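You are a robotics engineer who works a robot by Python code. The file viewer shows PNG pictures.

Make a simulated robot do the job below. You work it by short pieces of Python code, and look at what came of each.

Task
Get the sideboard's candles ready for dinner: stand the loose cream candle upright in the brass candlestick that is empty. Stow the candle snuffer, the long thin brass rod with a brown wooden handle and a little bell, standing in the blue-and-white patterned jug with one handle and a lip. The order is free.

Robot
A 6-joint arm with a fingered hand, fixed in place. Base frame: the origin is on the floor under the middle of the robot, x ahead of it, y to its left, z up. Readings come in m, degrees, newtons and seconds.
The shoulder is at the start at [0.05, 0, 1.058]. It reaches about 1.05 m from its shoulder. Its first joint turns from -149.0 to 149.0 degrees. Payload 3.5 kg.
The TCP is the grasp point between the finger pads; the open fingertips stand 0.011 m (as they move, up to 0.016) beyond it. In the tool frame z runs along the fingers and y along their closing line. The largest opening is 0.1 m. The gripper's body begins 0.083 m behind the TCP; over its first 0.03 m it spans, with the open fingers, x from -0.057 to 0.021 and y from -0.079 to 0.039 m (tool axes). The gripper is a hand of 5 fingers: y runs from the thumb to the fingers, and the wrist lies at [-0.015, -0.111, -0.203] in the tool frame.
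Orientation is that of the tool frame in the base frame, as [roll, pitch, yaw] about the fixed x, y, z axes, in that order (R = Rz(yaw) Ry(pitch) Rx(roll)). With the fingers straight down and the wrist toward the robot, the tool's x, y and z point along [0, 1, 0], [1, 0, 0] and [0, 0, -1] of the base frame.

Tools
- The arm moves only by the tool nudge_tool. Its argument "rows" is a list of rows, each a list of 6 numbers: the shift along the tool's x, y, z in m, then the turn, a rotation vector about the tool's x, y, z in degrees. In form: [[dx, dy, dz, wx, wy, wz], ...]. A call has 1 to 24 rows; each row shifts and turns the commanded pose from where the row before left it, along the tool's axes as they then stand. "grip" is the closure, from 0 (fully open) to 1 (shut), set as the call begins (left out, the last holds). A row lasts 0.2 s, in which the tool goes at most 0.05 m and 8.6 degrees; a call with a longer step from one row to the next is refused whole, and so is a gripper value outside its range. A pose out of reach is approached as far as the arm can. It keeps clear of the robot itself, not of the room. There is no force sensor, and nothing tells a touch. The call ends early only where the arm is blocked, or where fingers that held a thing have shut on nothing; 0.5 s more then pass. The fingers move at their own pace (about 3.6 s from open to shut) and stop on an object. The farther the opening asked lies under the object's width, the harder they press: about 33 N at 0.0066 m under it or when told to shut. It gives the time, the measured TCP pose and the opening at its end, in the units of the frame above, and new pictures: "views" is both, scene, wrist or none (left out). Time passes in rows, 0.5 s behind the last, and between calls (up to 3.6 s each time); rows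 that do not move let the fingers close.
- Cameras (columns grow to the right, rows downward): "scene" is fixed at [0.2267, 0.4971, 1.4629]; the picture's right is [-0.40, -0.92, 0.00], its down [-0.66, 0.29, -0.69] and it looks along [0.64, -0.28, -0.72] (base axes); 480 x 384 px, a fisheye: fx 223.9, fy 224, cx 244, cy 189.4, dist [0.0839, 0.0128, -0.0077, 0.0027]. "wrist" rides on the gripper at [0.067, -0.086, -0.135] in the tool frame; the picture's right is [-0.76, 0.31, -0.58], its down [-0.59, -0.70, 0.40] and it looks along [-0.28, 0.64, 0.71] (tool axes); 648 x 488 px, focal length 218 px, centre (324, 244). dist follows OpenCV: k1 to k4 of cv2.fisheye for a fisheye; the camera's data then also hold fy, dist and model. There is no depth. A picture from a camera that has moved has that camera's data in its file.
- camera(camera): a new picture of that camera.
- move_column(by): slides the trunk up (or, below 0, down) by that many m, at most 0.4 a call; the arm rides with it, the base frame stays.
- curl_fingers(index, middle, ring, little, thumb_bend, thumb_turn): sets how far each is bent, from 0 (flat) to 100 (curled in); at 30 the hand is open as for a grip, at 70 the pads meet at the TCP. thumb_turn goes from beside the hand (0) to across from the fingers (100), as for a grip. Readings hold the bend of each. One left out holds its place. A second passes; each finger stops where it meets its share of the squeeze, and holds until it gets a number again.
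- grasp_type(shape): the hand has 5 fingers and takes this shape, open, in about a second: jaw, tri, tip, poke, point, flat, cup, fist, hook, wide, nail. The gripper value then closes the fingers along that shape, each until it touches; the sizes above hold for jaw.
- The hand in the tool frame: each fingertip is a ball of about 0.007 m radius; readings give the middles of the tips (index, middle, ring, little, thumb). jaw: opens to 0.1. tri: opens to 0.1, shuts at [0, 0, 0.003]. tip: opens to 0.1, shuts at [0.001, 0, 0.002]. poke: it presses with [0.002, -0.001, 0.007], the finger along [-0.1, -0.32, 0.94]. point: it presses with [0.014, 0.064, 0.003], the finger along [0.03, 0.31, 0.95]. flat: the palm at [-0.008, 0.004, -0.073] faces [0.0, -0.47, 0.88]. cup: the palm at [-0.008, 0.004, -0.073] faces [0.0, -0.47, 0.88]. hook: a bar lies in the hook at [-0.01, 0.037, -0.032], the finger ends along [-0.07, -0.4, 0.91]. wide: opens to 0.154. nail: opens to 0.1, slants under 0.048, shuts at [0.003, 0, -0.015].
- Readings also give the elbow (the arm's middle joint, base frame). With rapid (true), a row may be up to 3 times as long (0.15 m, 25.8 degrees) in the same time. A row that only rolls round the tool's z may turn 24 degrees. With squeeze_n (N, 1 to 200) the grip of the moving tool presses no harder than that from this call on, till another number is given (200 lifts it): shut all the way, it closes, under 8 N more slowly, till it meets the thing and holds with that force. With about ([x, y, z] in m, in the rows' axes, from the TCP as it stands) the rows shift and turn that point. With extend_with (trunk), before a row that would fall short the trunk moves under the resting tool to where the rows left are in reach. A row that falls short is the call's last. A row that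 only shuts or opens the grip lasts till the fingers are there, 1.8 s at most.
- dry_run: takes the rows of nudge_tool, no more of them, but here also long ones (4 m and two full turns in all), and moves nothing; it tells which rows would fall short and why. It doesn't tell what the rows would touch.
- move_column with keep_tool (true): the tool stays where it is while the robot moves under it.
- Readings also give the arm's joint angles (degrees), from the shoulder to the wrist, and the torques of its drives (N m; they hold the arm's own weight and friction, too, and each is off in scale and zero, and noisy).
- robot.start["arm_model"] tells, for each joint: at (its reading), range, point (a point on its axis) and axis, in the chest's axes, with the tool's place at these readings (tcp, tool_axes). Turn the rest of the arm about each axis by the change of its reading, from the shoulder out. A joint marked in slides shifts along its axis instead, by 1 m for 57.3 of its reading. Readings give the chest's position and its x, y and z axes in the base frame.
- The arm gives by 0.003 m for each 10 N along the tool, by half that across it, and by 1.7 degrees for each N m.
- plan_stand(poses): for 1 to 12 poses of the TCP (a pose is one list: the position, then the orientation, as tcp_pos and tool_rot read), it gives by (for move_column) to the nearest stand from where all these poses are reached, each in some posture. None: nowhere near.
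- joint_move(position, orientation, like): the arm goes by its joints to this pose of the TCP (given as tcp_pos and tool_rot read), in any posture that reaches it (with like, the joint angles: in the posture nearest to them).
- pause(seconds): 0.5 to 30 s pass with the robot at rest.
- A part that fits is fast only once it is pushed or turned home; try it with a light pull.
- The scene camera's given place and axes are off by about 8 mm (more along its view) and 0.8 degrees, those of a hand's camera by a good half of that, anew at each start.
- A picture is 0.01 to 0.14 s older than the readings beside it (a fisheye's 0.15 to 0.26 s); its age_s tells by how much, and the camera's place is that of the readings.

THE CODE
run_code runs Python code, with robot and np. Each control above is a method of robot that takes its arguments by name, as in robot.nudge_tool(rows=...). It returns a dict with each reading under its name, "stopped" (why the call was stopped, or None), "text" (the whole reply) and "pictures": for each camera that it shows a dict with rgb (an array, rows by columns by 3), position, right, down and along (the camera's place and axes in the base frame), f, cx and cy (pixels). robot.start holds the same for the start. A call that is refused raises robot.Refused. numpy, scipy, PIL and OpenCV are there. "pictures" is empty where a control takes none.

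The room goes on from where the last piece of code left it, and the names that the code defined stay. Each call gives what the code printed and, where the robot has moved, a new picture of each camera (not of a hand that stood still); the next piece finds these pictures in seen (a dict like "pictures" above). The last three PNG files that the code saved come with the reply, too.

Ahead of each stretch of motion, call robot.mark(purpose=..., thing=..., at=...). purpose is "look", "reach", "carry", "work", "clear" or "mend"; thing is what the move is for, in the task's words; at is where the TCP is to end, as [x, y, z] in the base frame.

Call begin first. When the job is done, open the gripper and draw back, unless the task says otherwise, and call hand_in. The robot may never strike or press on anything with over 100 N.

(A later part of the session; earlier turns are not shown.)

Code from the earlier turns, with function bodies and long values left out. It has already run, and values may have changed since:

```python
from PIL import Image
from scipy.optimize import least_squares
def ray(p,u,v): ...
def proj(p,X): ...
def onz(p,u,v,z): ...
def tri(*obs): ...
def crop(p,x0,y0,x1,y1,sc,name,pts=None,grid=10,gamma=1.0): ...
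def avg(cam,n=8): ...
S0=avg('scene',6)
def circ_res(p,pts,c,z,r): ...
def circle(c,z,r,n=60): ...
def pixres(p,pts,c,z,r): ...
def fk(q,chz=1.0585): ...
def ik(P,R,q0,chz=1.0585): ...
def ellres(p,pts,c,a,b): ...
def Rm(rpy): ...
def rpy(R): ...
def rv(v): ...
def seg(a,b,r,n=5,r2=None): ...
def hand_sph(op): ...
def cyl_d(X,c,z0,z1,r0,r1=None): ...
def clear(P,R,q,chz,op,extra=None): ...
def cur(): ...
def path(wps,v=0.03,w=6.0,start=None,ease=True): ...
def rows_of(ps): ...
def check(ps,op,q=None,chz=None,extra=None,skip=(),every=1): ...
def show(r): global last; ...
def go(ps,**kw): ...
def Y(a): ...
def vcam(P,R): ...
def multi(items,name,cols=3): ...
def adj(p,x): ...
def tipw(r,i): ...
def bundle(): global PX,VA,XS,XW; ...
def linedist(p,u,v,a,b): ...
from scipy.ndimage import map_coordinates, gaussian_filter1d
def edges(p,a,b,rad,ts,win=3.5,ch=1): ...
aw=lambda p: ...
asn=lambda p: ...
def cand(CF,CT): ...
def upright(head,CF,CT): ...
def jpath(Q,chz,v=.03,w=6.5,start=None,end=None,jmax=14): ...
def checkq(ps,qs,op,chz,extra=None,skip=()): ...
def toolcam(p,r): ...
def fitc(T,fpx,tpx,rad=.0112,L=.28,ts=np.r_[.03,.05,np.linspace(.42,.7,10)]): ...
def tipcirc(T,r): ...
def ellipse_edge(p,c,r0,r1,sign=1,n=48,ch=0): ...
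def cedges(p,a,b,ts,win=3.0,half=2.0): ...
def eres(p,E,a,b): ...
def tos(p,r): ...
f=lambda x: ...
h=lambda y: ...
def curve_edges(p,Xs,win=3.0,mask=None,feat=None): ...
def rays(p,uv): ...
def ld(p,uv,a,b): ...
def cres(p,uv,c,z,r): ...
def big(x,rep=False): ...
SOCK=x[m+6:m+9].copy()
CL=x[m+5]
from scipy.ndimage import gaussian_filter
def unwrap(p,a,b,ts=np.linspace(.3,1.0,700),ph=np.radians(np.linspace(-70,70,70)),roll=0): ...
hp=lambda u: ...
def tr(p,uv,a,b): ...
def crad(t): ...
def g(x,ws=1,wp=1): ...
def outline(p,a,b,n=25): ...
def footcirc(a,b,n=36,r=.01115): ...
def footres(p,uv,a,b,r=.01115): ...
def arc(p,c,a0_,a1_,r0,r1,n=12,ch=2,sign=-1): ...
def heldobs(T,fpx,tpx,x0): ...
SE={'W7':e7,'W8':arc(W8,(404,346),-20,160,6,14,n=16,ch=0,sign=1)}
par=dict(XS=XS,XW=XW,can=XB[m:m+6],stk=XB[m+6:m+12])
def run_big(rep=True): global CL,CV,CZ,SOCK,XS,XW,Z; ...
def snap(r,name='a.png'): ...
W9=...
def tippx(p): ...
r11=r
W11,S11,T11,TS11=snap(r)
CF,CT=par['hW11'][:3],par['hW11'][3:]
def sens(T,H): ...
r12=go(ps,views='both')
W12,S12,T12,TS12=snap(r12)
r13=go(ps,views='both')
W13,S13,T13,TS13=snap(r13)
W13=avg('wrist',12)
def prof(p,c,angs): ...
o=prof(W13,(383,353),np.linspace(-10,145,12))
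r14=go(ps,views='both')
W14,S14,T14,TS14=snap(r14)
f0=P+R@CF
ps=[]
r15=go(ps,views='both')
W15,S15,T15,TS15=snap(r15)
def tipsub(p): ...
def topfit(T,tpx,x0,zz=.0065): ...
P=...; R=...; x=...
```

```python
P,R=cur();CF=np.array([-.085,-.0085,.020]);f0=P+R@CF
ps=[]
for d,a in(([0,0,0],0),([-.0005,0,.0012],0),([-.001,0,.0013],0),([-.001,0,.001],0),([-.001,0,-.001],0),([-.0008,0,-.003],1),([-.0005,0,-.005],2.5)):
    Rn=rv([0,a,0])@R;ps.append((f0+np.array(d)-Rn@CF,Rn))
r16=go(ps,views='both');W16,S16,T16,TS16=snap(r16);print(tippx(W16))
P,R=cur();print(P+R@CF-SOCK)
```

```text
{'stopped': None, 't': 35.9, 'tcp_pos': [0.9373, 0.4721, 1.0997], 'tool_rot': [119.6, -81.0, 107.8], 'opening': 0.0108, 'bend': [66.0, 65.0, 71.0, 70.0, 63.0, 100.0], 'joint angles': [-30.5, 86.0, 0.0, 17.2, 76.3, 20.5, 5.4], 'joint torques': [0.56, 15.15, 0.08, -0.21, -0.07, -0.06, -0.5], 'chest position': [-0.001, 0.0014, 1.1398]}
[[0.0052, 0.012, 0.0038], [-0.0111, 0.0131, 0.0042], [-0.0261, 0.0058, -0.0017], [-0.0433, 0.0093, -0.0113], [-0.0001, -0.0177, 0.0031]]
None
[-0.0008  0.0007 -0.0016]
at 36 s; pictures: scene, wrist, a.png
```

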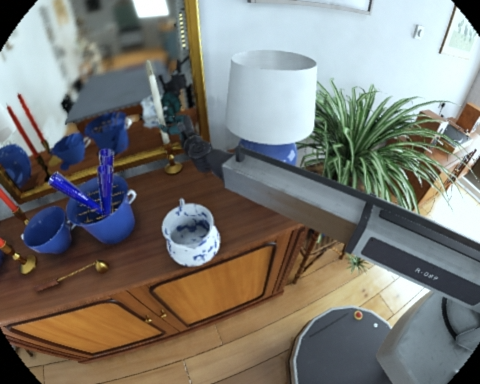

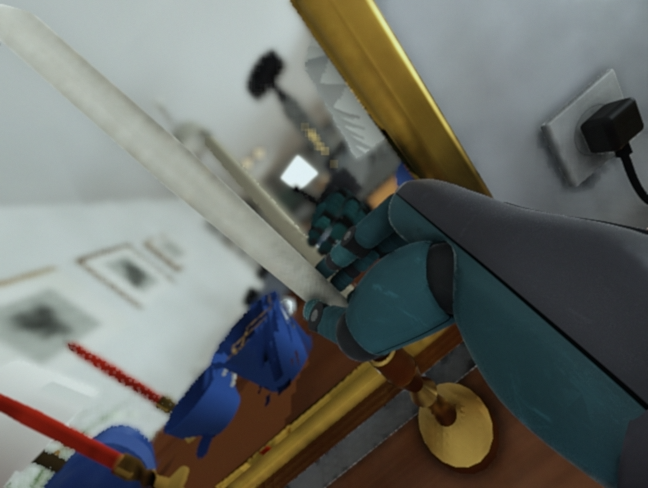

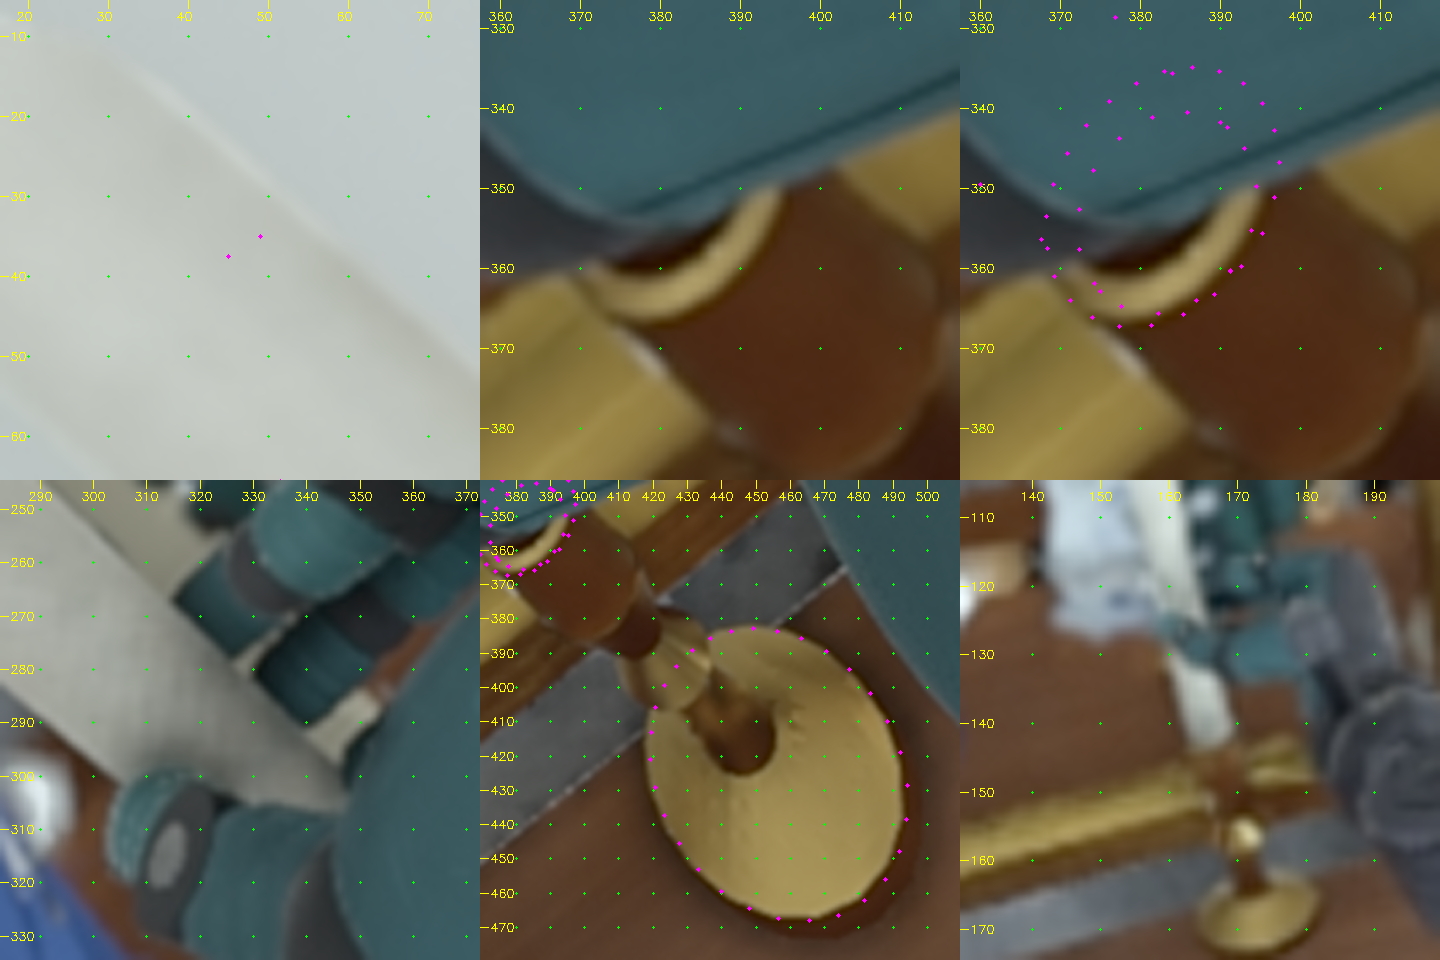

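```python
crop(W16,0,0,70,70,10,'a.png',grid=5,gamma=4)
multi([(S,166,140,10) for S in(S12,S13,S14,S15,S16)]+[(S0,166,140,10)],'b.png')
multi([(S,147,72,15) for S in(S11,S12,S13,S14,S15,S16)],'c.png')
```

```text
at 36 s; pictures: a.png, b.png, c.png
```

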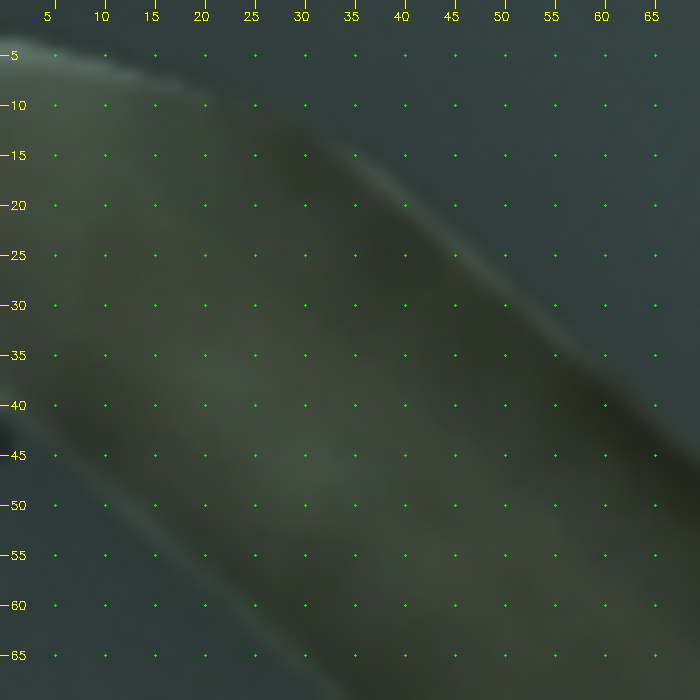

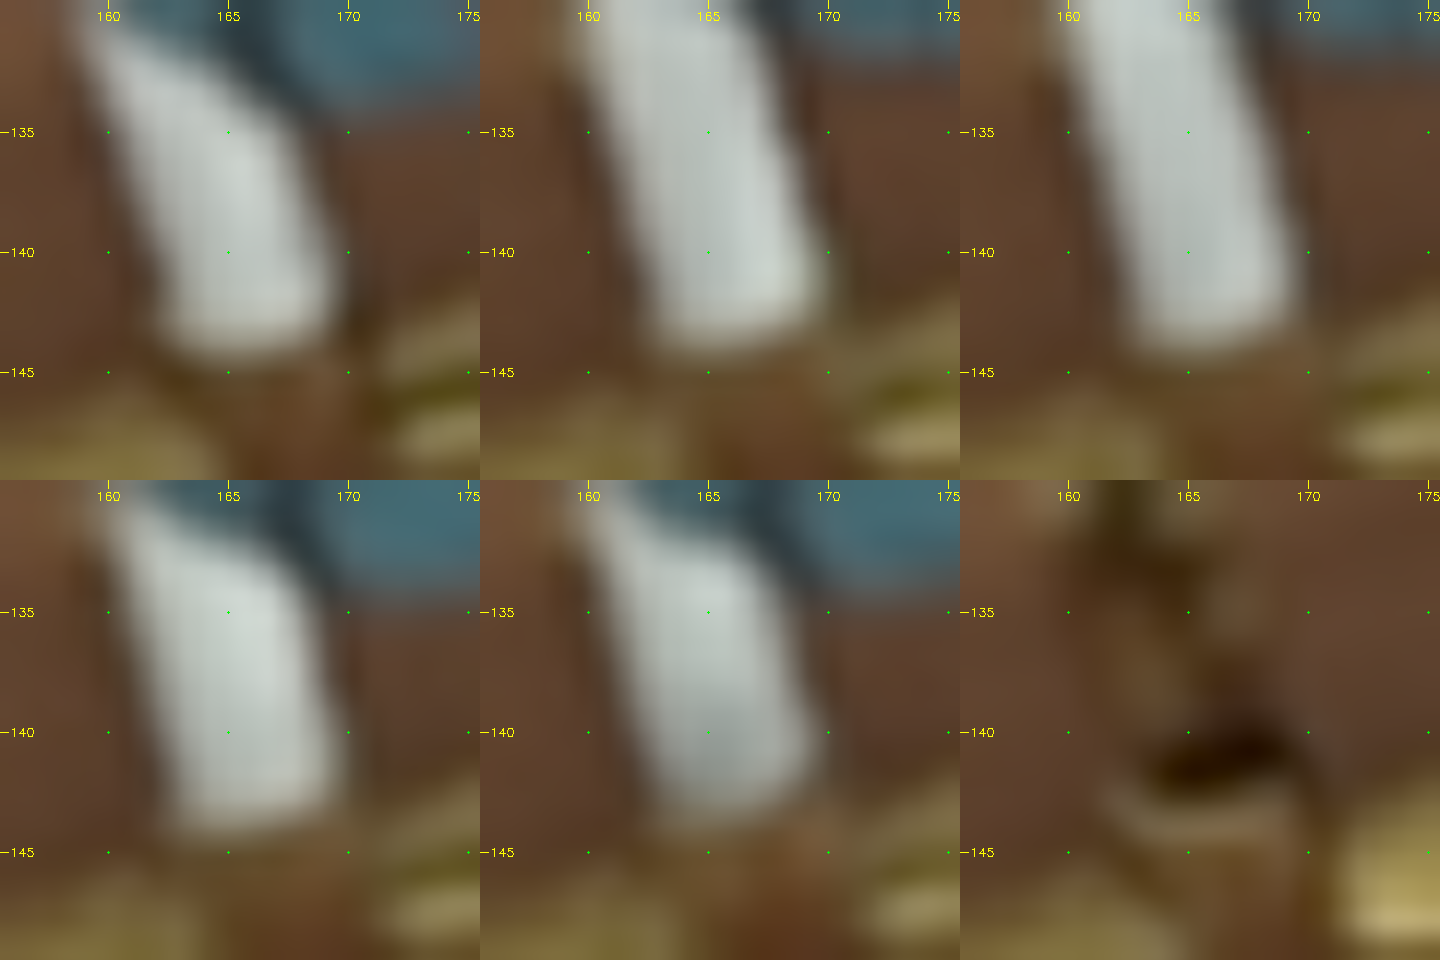

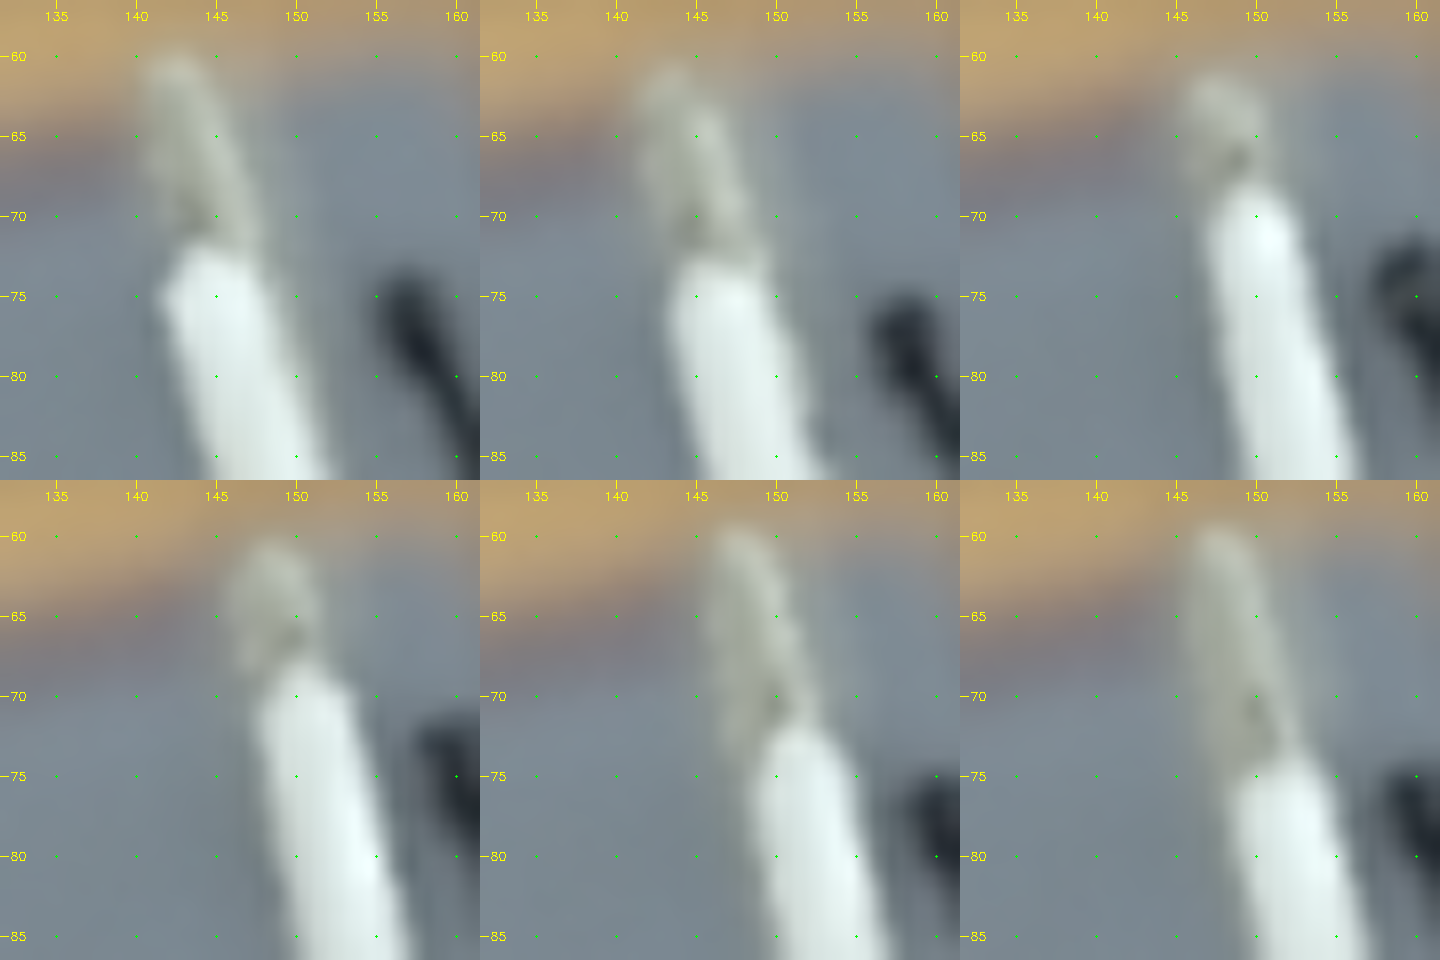

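```python
def refine(W,r):
    C=aw(W);c=proj(C,[*SOCK[:2],par['stk'][4]])[0]
    Fe=curve_edges(C,circle(SOCK[:2],par['stk'][4],par['stk'][5],50),4.5,lambda u,v:not(u<c[0]-10 and v<c[1]-5))
    sc=proj(C,SOCK)[0];Oe=curve_edges(C,circle(SOCK[:2],SOCK[2],.0152,60),3.2,lambda u,v:v>355-(u-385)*.4+3 and u>sc[0]-6)
    return C,Fe,Oe
def fitall(W,r,tp,st,foot=None):
    C,Fe,Oe=refine(W,r)
    n=least_squares(lambda n:np.r_[n/([.0005]*3+[.12]*3),cres(adj(C,n),Fe,SOCK[:2],par['stk'][4],par['stk'][5])/.8],np.zeros(6),x_scale='jac',loss='soft_l1').x;C=adj(C,n);T=toolcam(W,r)
    R=np.array([C['right'],C['down'],C['along']]).T@np.array([T['right'],T['down'],T['along']]);P=C['position']-R@T['position']
    x=topfit(T,tp,np.r_[CF,CT]);E=np.array(cedges(T,x[:3],x[3:],np.linspace(.38,.95,50),win=2.5))[:,2:]
    def f(x):
        a,b=x[:3],x[3:];t,rr=tr(T,E,a,b);A_=P+R@a-SOCK
        return np.r_[(rr-crad(t))/.002,(proj(T,b)[0]-tp)/.5,(np.linalg.norm(a-b)-CL)/.0002,(A_[2]+.0003)/.0003,(proj(asn(S0),P+R@b)[0]-st)/.4,[] if foot is None else (A_[0]-foot)/.0003]
    x=least_squares(f,x,loss='soft_l1').x;a,b=x[:3],x[3:]
    print(x,'grip',a+(b-a)*(-a[0]/(b-a)[0]),'foot',P+R@a-SOCK,'ax',R@(b-a)/CL,'scene res',proj(asn(S0),P+R@b)[0]-st);return x
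for W,r,tp,st,ft in((W12,r12,(41.9,26.3),(145.2,72.3),.0012),(W13,r13,(32.8,26),(149.3,67.8),.0012),(W14,r14,(28.2,19.9),(150.2,67.7),.0012),(W15,r15,(19.9,15.5),(150.7,71.8),None),(W15,r15,(19.9,15.5),(150.7,71.8),.0012),(W16,r16,(-13.5,-.5),(150.8,73.5),None)):
    x=fitall(W,r,np.array(tp),st,ft)
```

```text
[-0.0857 -0.0094  0.0193  0.1871  0.0116 -0.0198] grip [ 0.     -0.0028  0.007 ] foot [ 0.0012 -0.0003 -0.0003] ax [-0.13    0.0491  0.9903] scene res [ 0.5045 -1.3937]
[-0.0859 -0.0091  0.0173  0.1873  0.0087 -0.0201] grip [ 0.     -0.0035  0.0056] foot [ 0.0012 -0.0001 -0.0004] ax [-0.0155  0.0043  0.9995] scene res [-0.3224 -1.0771]
[-0.0856 -0.0077  0.0202  0.1871  0.0076 -0.0218] grip [ 0.     -0.0029  0.007 ] foot [ 0.0012 -0.0001 -0.0004] ax [-0.0244 -0.0026  0.9995] scene res [-0.53   -0.9227]
[-0.0857 -0.0019  0.0273  0.1852  0.0036 -0.0275] grip [ 0.     -0.0002  0.01  ] foot [ 0.0094  0.0018 -0.0003] ax [-0.1968 -0.0101  0.9805] scene res [ 0.3681 -0.1652]
[-0.0855 -0.0065  0.0202  0.1868  0.0047 -0.0262] grip [ 0.     -0.003   0.0056] foot [ 0.0012 -0.0003 -0.0003] ax [-0.1615 -0.0008  0.9868] scene res [ 0.051  -0.8349]
[-0.0835  0.0054  0.0372  0.1832 -0.0061 -0.0346] grip [0.     0.0018 0.0147] foot [ 0.0203  0.0038 -0.0003] ax [-0.2506 -0.0171  0.9679] scene res [ 0.6104 -0.3404]
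at 36 s; pictures: none, as the robot has not moved
```

```python
P,R=cur()
ps=[(P+np.array([.0175*u,0,.0015*u+.088*(np.cos(.22-.2*u)-np.cos(.22))]),R) for u in (1-np.cos(np.linspace(0,np.pi,7)))/2]
r17=go(ps,views='both');W17,S17,T17,TS17=snap(r17);print(tippx(W17))
```

```text
{'stopped': None, 't': 37.6, 'tcp_pos': [0.9568, 0.4734, 1.1032], 'tool_rot': [121.7, -81.0, 105.8], 'opening': 0.0109, 'bend': [65.0, 66.0, 72.0, 70.0, 63.0, 100.0], 'joint angles': [-29.8, 86.4, 0.0, 18.0, 77.4, 19.6, 4.3], 'joint torques': [0.15, 21.13, 0.24, -1.03, -0.38, 0.19, -0.34], 'chest position': [-0.0002, 0.0013, 1.1409]}
[[0.0048, 0.012, 0.0027], [-0.011, 0.0112, 0.0042], [-0.0259, 0.0052, -0.0032], [-0.0433, 0.0093, -0.0113], [0.0019, -0.0175, 0.0032]]
(56, 41)
at 38 s; pictures: scene, wrist, a.png
```

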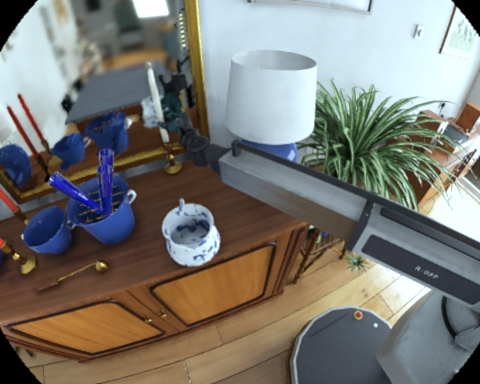

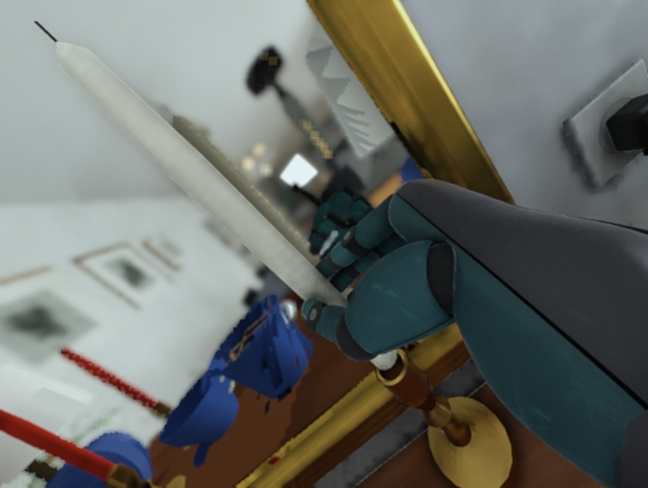

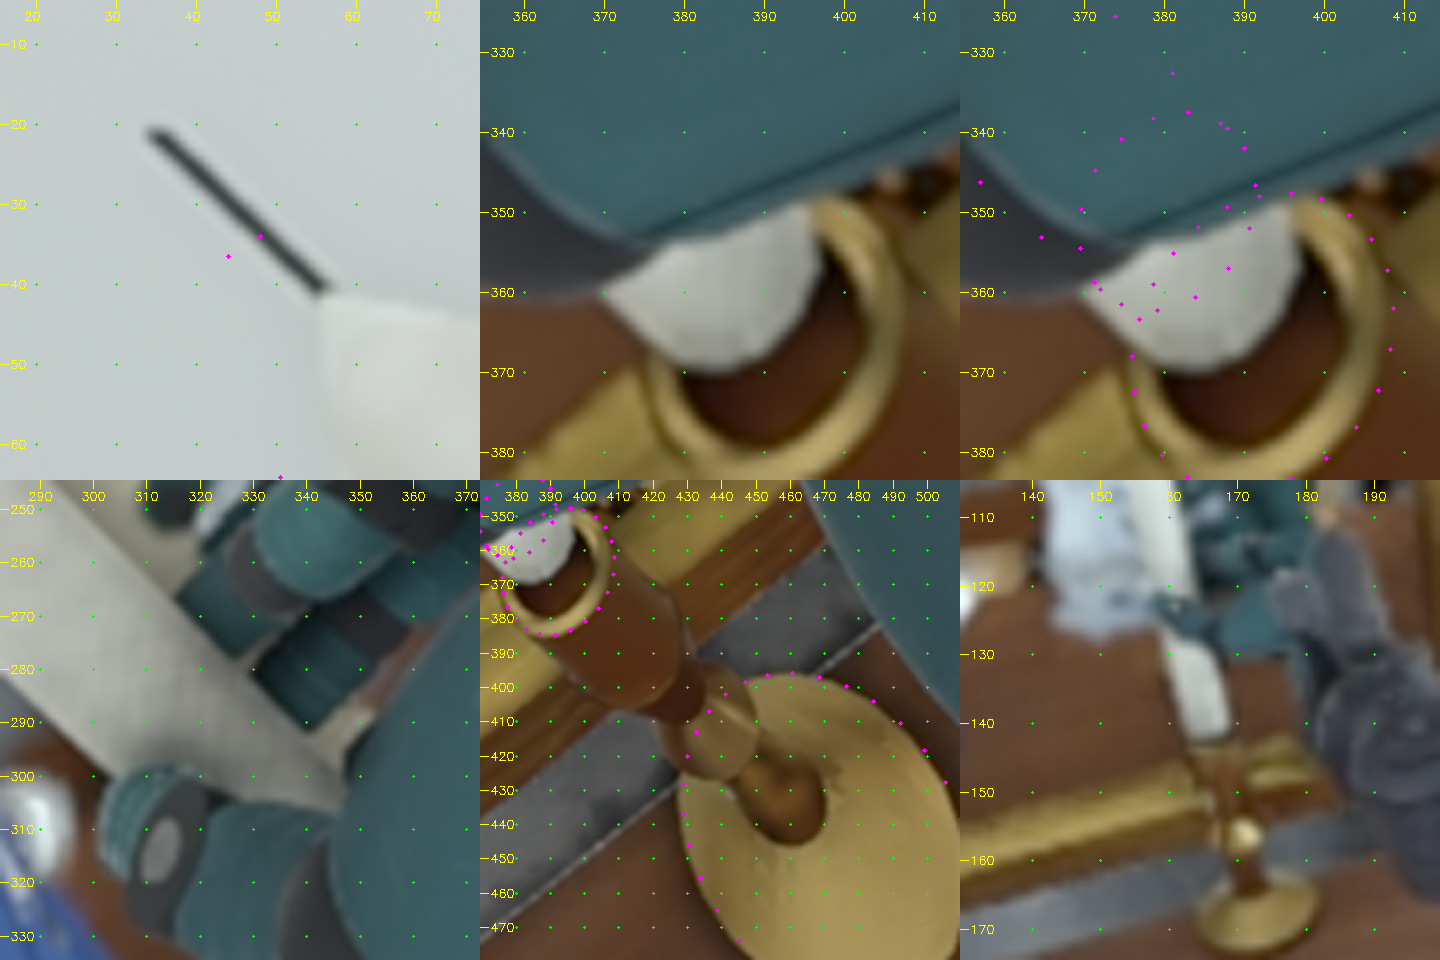

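```python
def truepose(W,r,inner=None):
    C=aw(W);T=toolcam(W,r);n=np.zeros(6)
    for win in(4.0,1.8):
        Cn=adj(C,n);c=proj(Cn,[*SOCK[:2],par['stk'][4]])[0];sc=proj(Cn,SOCK)[0]
        Fe=curve_edges(Cn,circle(SOCK[:2],par['stk'][4],par['stk'][5],50),win,lambda u,v:not(u<c[0]-10 and v<c[1]-5))
        Oe=arc(W,sc,30,100,12.5,21,n=10,ch=1,sign=-1)
        n=least_squares(lambda n:np.r_[n/([.0007]*3+[.15]*3),cres(adj(C,n),Fe,SOCK[:2],par['stk'][4],par['stk'][5])/1.,cres(adj(C,n),Oe,SOCK[:2]+OO[:2],SOCK[2],OO[2])/.5],n,x_scale='jac',loss='soft_l1').x
    C=adj(C,n);R=np.array([C['right'],C['down'],C['along']]).T@np.array([T['right'],T['down'],T['along']]);P=C['position']-R@T['position']
    return C,P,R,n
ri=least_squares(lambda x:cres(aw(W9),SE['W9'],x[:2],SOCK[2],x[2]),[*SOCK[:2],.0115],loss='cauchy',f_scale=.3).x
o9=arc(W9,(394,379.5),30,100,12.5,22,n=10,ch=1,sign=-1);OO=np.r_[0,0,least_squares(lambda x:cres(aw(W9),o9,ri[:2],SOCK[2],x[0]),[.015]).x];print(OO)
for W,r,c in((W13,r13,(383,353)),(W14,r14,(382,352)),(W17,r17,(385,357))):
    C,P,R,n=truepose(W,r);Fa=arc(W,c,0,120,6,17);f=least_squares(lambda x:cres(C,Fa,x,SOCK[2],.0111),SOCK[:2]).x
    print(n,'foot',f-SOCK[:2],'tool',R.T@(np.r_[f,SOCK[2]]-P))
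CF=R.T@(np.r_[f,SOCK[2]]-P);off=f-SOCK[:2]
ps=[(P,R)]+[(P+np.r_[-off*a,z],R) for a,z in((0,.002),(0,.004),(.1,.005),(.35,.005),(.65,.005),(.9,.005),(1,.005))]
r18=go(ps,views='both');W18,S18,T18,TS18=snap(r18);print(tippx(W18))
def footnow(W,r,c=None):
    C,P,R,n=truepose(W,r);T=toolcam(W,r);Fa=arc(W,proj(T,CF)[0] if c is None else c,0,120,4,18);tp=tipsub(W)
    x=least_squares(lambda x:np.r_[footres(T,Fa,x[:3],x[3:],.0111)/.0003,(x[0]-CF[0])/.0001,proj(T,x[3:])[0]-tp,(np.linalg.norm(x[:3]-x[3:])-CL)/.0002],np.r_[CF,CT]).x
    a,b=x[:3],x[3:];print(x,'grip',a+(b-a)*(-a[0]/(b-a)[0]),'foot',P+R@a-SOCK,'ax',R@(b-a)/CL);return x,P,R
footnow(W17,r17);footnow(W18,r18)
```

```text
[0.    0.    0.015]
[-0.0004 -0.0009  0.0006  0.1522 -0.0831  0.021 ] foot [ 0.0012 -0.0003] tool [-0.0858 -0.0092  0.0172]
[ 0.0004  0.0004 -0.0004 -0.0928  0.0626  0.011 ] foot [ 0.0013 -0.0003] tool [-0.085  -0.0075  0.0201]
[ 0.0006 -0.0001 -0.0002  0.0187  0.0664 -0.0568] foot [0.0099 0.0001] tool [-0.0862 -0.014   0.014 ]
{'stopped': None, 't': 39.3, 'tcp_pos': [0.9465, 0.4736, 1.1048], 'tool_rot': [121.7, -81.1, 105.8], 'opening': 0.0108, 'bend': [66.0, 65.0, 71.0, 70.0, 65.0, 100.0], 'joint angles': [-30.2, 86.6, 0.0, 17.5, 78.0, 20.0, 3.5], 'joint torques': [-0.76, 24.09, -0.18, -1.73, -0.66, 0.33, -0.13], 'chest position': [0.0002, 0.0015, 1.1409]}
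[[0.0047, 0.0125, 0.0024], [-0.0107, 0.0138, 0.0045], [-0.0272, 0.0071, -0.0018], [-0.0433, 0.0093, -0.0113], [-0.002, -0.0171, 0.0032]]
None
[-0.0862 -0.0138  0.0143  0.1871  0.0151 -0.0146] grip [-0.     -0.0047  0.0051] foot [ 0.0102  0.0002 -0.    ] ax [-0.0357  0.0042  0.9994]
code46:4: RuntimeWarning: invalid value encountered in divide
  pts=np.c_[xs,ys];c=(pts*w[:,None]).sum(0)/w.sum();ev=np.linalg.eigh(np.cov(pts.T))[1][:,-1];ev*=np.sign(ev[0])
numpy/lib/_function_base_impl.py:571: RuntimeWarning: Mean of empty slice.
  avg = a.mean(axis, **keepdims_kw)
numpy/_core/_methods.py:136: RuntimeWarning: invalid value encountered in divide
  ret = um.true_divide(
code46:4: RuntimeWarning: Degrees of freedom <= 0 for slice
  pts=np.c_[xs,ys];c=(pts*w[:,None]).sum(0)/w.sum();ev=np.linalg.eigh(np.cov(pts.T))[1][:,-1];ev*=np.sign(ev[0])
numpy/lib/_function_base_impl.py:2914: RuntimeWarning: divide by zero encountered in divide
  c *= np.true_divide(1, fact)
numpy/lib/_function_base_impl.py:2914: RuntimeWarning: invalid value encountered in multiply
  c *= np.true_divide(1, fact)
Traceback (most recent call last):
  File "code51", line 23, in <module>
    footnow(W17,r17);footnow(W18,r18)
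                     ~~~~~~~^^^^^^^^^
  File "code51", line 21, in footnow
    x=least_squares(lambda x:np.r_[footres(T,Fa,x[:3],x[3:],.0111)/.0003,(x[0]-CF[0])/.0001,proj(T,x[3:])[0]-tp,(np.linalg.norm(x[:3]-x[3:])-CL)/.0002],np.r_[CF,CT]).x
      ~~~~~~~~~~~~~^^^^^^^^^^^^^^^^^^^^^^^^^^^^^^^^^^^^^^^^^^^^^^^^^^^^^^^^^^^^^^^^^^^^^^^^^^^^^^^^^^^^^^^^^^^^^^^^^^^^^^^^^^^^^^^^^^^^^^^^^^^^^^^^^^^^^^^^^^^^^^^^^^
ValueError: Residuals are not finite in the initial point.
at 39 s; pictures: scene, wrist, a.png
```

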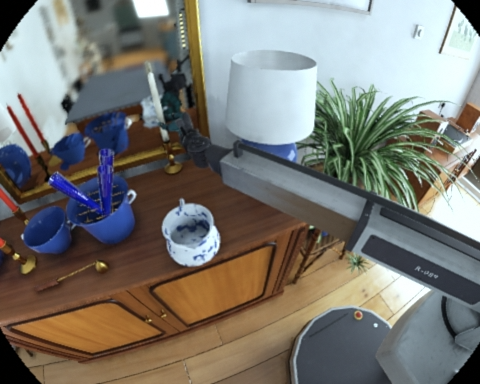

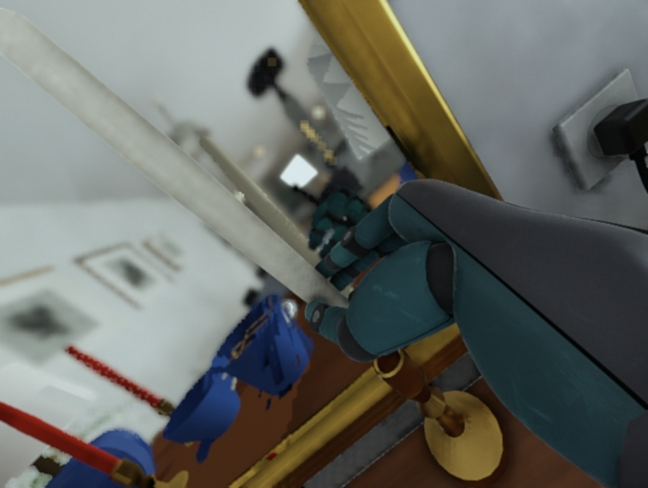

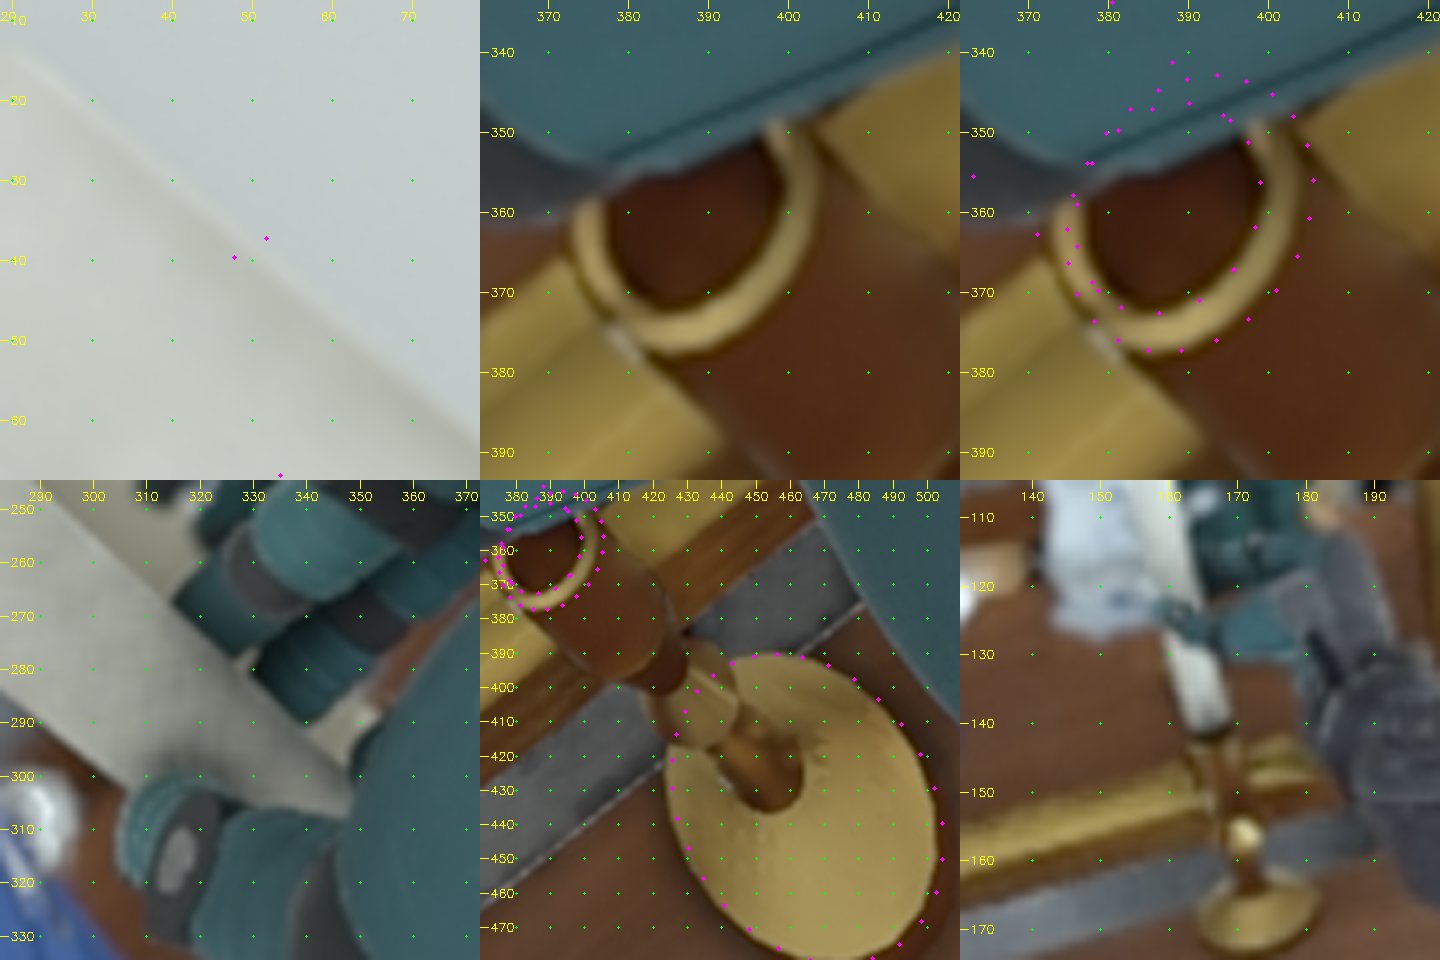

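```python
r=robot.pause(seconds=0.5);show(r);r18b=r;W18b=avg('wrist',8);print(r['fingertips']);print(np.abs(W18b['rgb']-W18['rgb'])[0:300,0:300].max())
W18=W18b;r18=r18b;S18=avg('scene',4)
ims=[]
for W in (W15,W16,W18):
    c=W['rgb'][0:70,0:80].astype(float);f=(c[...,0]-c[...,2])*12+128;ims.append(np.dstack([f,f,f]).clip(0,255))
for i,im in enumerate(ims): crop(im,0,0,80,70,7,f't{i}.bmp',grid=5)
Image.fromarray(np.hstack([np.array(Image.open(f't{i}.bmp')) for i in range(3)])).save('a.png')
multi([(S18,166,140,10),(S18,147,72,15),(S17,166,140,10),(S17,147,72,15)],'b.png',4)
```

```text
{'stopped': None, 't': 39.8, 'tcp_pos': [0.9465, 0.4737, 1.1046], 'tool_rot': [121.7, -81.1, 105.8], 'opening': 0.0108, 'bend': [66.0, 65.0, 71.0, 70.0, 64.0, 100.0], 'joint angles': [-30.2, 86.6, 0.0, 17.5, 78.0, 20.0, 3.5], 'joint torques': [-0.13, 24.04, -0.29, -1.88, -0.58, 0.27, -0.17], 'chest position': [0.0002, 0.0015, 1.1409]}
[[0.0047, 0.0125, 0.0024], [-0.0107, 0.0138, 0.0045], [-0.0257, 0.007, -0.0026], [-0.0433, 0.0093, -0.0113], [-0.0009, -0.017, 0.0032]]
80.675
at 40 s; pictures: scene, wrist, a.png, b.png
```

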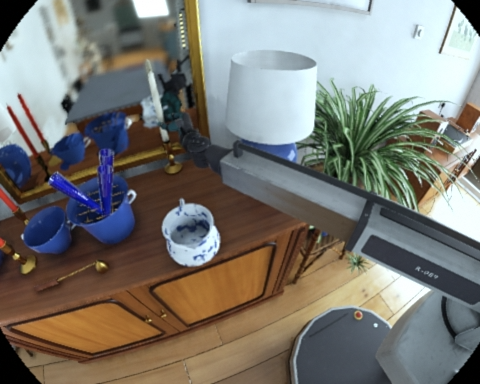

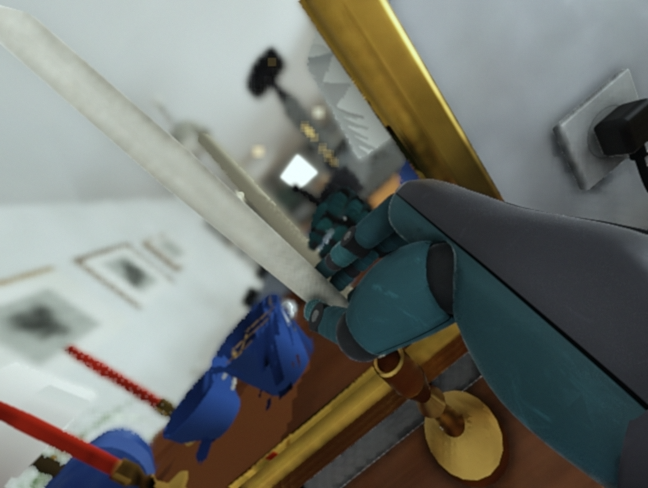

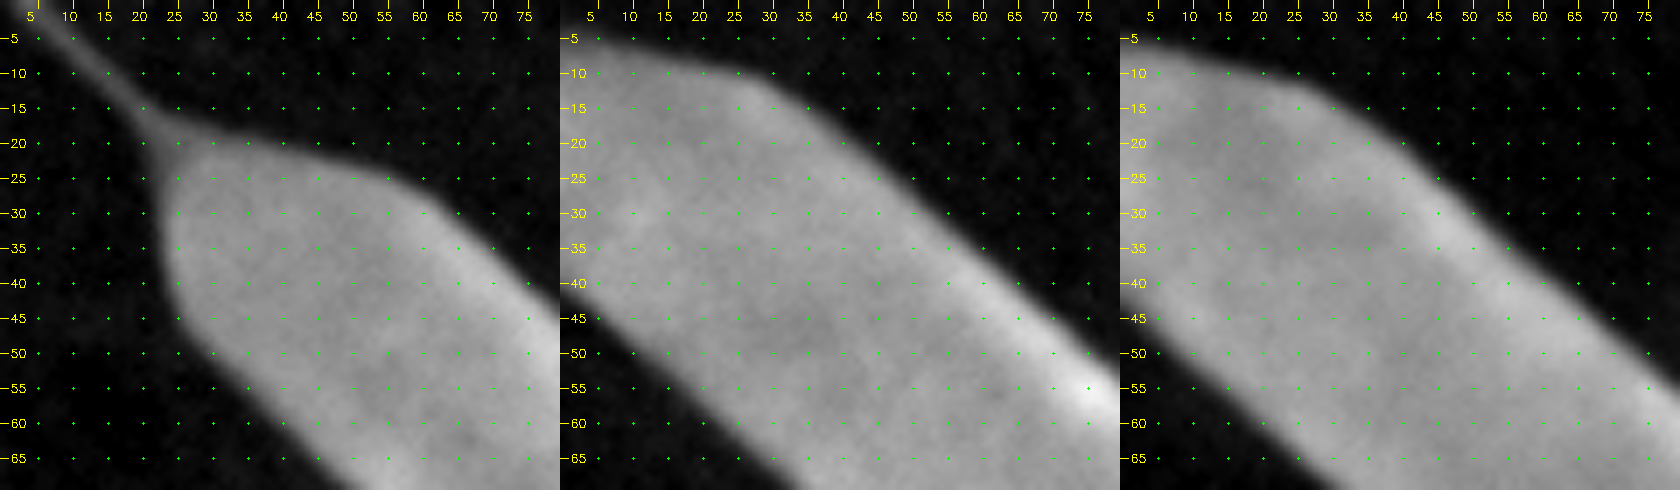

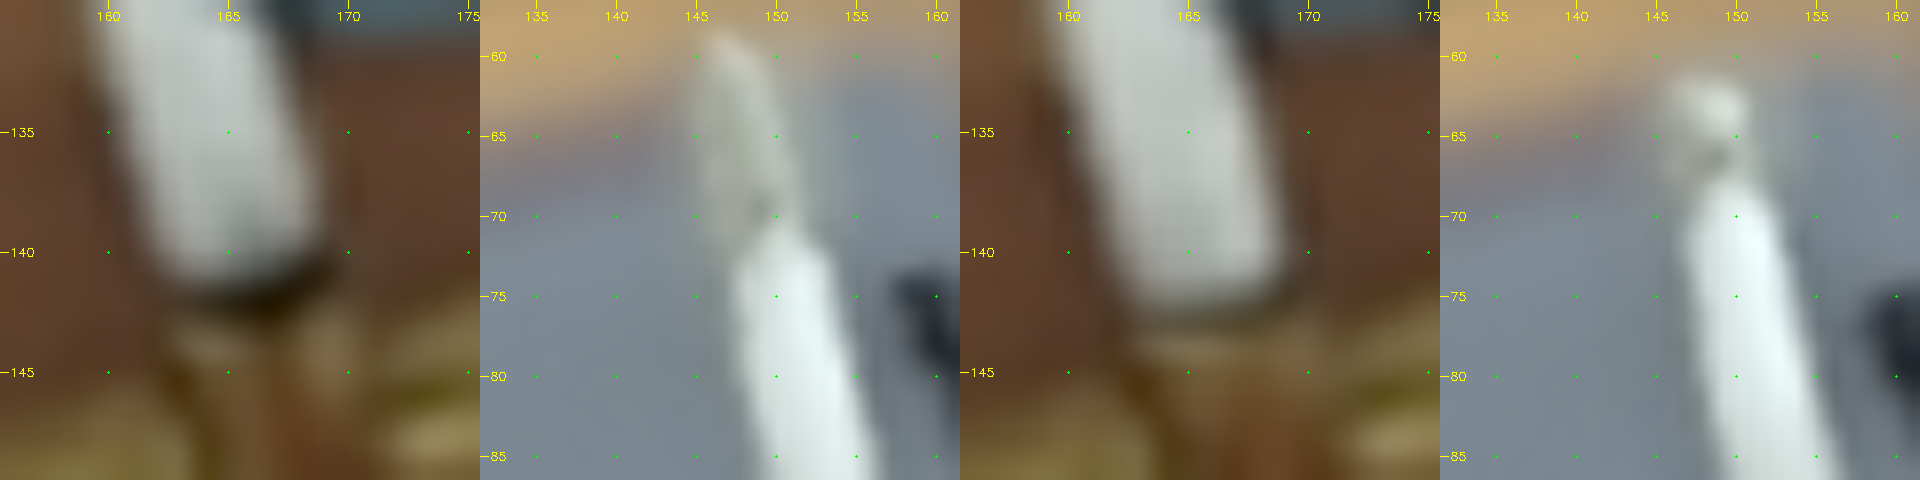

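```python
C16,P16,R16,n=truepose(W16,r16);print(n);C18,P18,R18,n=truepose(W18,r18);print(n)
def fit_free(W,r,tp,pri):
    T=toolcam(W,r);x=topfit(T,np.array(tp),[-.085,-.002,.025,.186,-.003,-.03]);E=np.array(cedges(T,x[:3],x[3:],np.linspace(.37,.95,60),win=2.5))[:,2:]
    def f(x):
        a,b=x[:3],x[3:];t,rr=tr(T,E,a,b);sg=np.sign(ld(T,E,a,b));e=(rr-crad(t));e=e-e.mean()
        return np.r_[e/.001,(proj(T,b)[0]-tp)/.5,(np.linalg.norm(a-b)-CL)/.0001,pri(a,b)]
    return least_squares(f,x,loss='soft_l1').x
x17=fit_free(W17,r17,tipsub(W17),lambda a,b:(a-[-.0862,-.014,.014])/.0002)
cf16=R16.T@(SOCK+[.0099,.0001,.0009]-P16)
x16=fit_free(W16,r16,(-13.5,-.3),lambda a,b:(a-cf16)/.0003)
gp=lambda x:x[:3]+(x[3:]-x[:3])*.315
print(cf16,x16,gp(x16),gp(x17))
for g in (gp(x16),gp(x17)):
    x18=fit_free(W18,r18,(-15,1.4),lambda a,b:(a+(b-a)*.315-g)/[.0004,.001,.0004])
    print(x18,gp(x18),'foot',P18+R18@x18[:3]-SOCK,'ax',R18@(x18[3:]-x18[:3])/CL)
print(P18+R18@cf16-SOCK)
```

```text
[ 0.0011  0.0008 -0.0002 -0.0205  0.0401 -0.049 ]
[ 0.0011  0.0001 -0.0003 -0.018   0.1057 -0.0469]
[-0.0818  0.0004  0.0272] [-0.0817 -0.0001  0.0274  0.1886 -0.0029 -0.0303] [ 0.0034 -0.001   0.0092] [ 0.    -0.002  0.005]
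[-0.0817  0.0005  0.0275  0.1884 -0.0044 -0.0311] [ 0.0034 -0.001   0.0091] foot [0.0189 0.0013 0.0061] ax [-0.1964  0.0034  0.9805]
[-0.0852 -0.0029  0.0227  0.1854 -0.0062 -0.0334] [ 0.     -0.0039  0.005 ] foot [ 0.0133 -0.0005  0.0026] ax [-0.1861  0.0067  0.9825]
[0.0186 0.0011 0.0061]
at 40 s; pictures: none, as the robot has not moved
```

```python
CF=np.array([-.0835,-.0012,.025]);CT=np.array([.187,-.005,-.032])
P,R=cur()
ps=[(P,R)]+[(P+np.array(d),R) for d in([-.002,0,-.001],[-.005,-.0003,-.0025],[-.009,-.0005,-.0035],[-.013,-.0005,-.0038],[-.0165,-.0005,-.004],[-.019,-.0005,-.004],[-.020,-.0005,-.0045],[-.020,-.0005,-.006],[-.020,-.0005,-.0075],[-.020,-.0005,-.0085])]
r19=go(ps,views='both');W19,S19,T19,TS19=snap(r19);print(tippx(W19))
P,R=cur();print(P+R@CF-SOCK)
def tips(Ws,name='b.png'):
    o=[]
    for W in Ws:
        c=W['rgb'][0:70,0:80].astype(float);f=(c[...,0]-c[...,2])*12+128;crop(np.dstack([f,f,f]).clip(0,255),0,0,80,70,6,'t.bmp',grid=5);o.append(np.array(Image.open('t.bmp')))
    Image.fromarray(np.hstack(o)).save(name)
tips([W18,W19]);multi([(S,166,140,10) for S in(S13,S15,S19)]+[(S19,147,72,15)],'c.png',4)
```

```text
{'stopped': None, 't': 42.1, 'tcp_pos': [0.9259, 0.4703, 1.0978], 'tool_rot': [120.9, -81.0, 106.7], 'opening': 0.0109, 'bend': [66.0, 66.0, 69.0, 70.0, 64.0, 100.0], 'joint angles': [-30.9, 85.8, 0.0, 16.5, 76.2, 20.9, 5.4], 'joint torques': [-0.43, 19.84, 0.11, -1.44, -0.38, 0.0, -0.24], 'chest position': [-0.0002, 0.0013, 1.1409]}
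[[0.0067, 0.0115, 0.0029], [-0.0115, 0.0123, 0.0038], [-0.028, 0.0102, -0.0013], [-0.0433, 0.0093, -0.0113], [-0.0009, -0.017, 0.0032]]
None
[-0.0038 -0.0021 -0.0015]
at 42 s; pictures: scene, wrist, a.png, b.png, c.png
```

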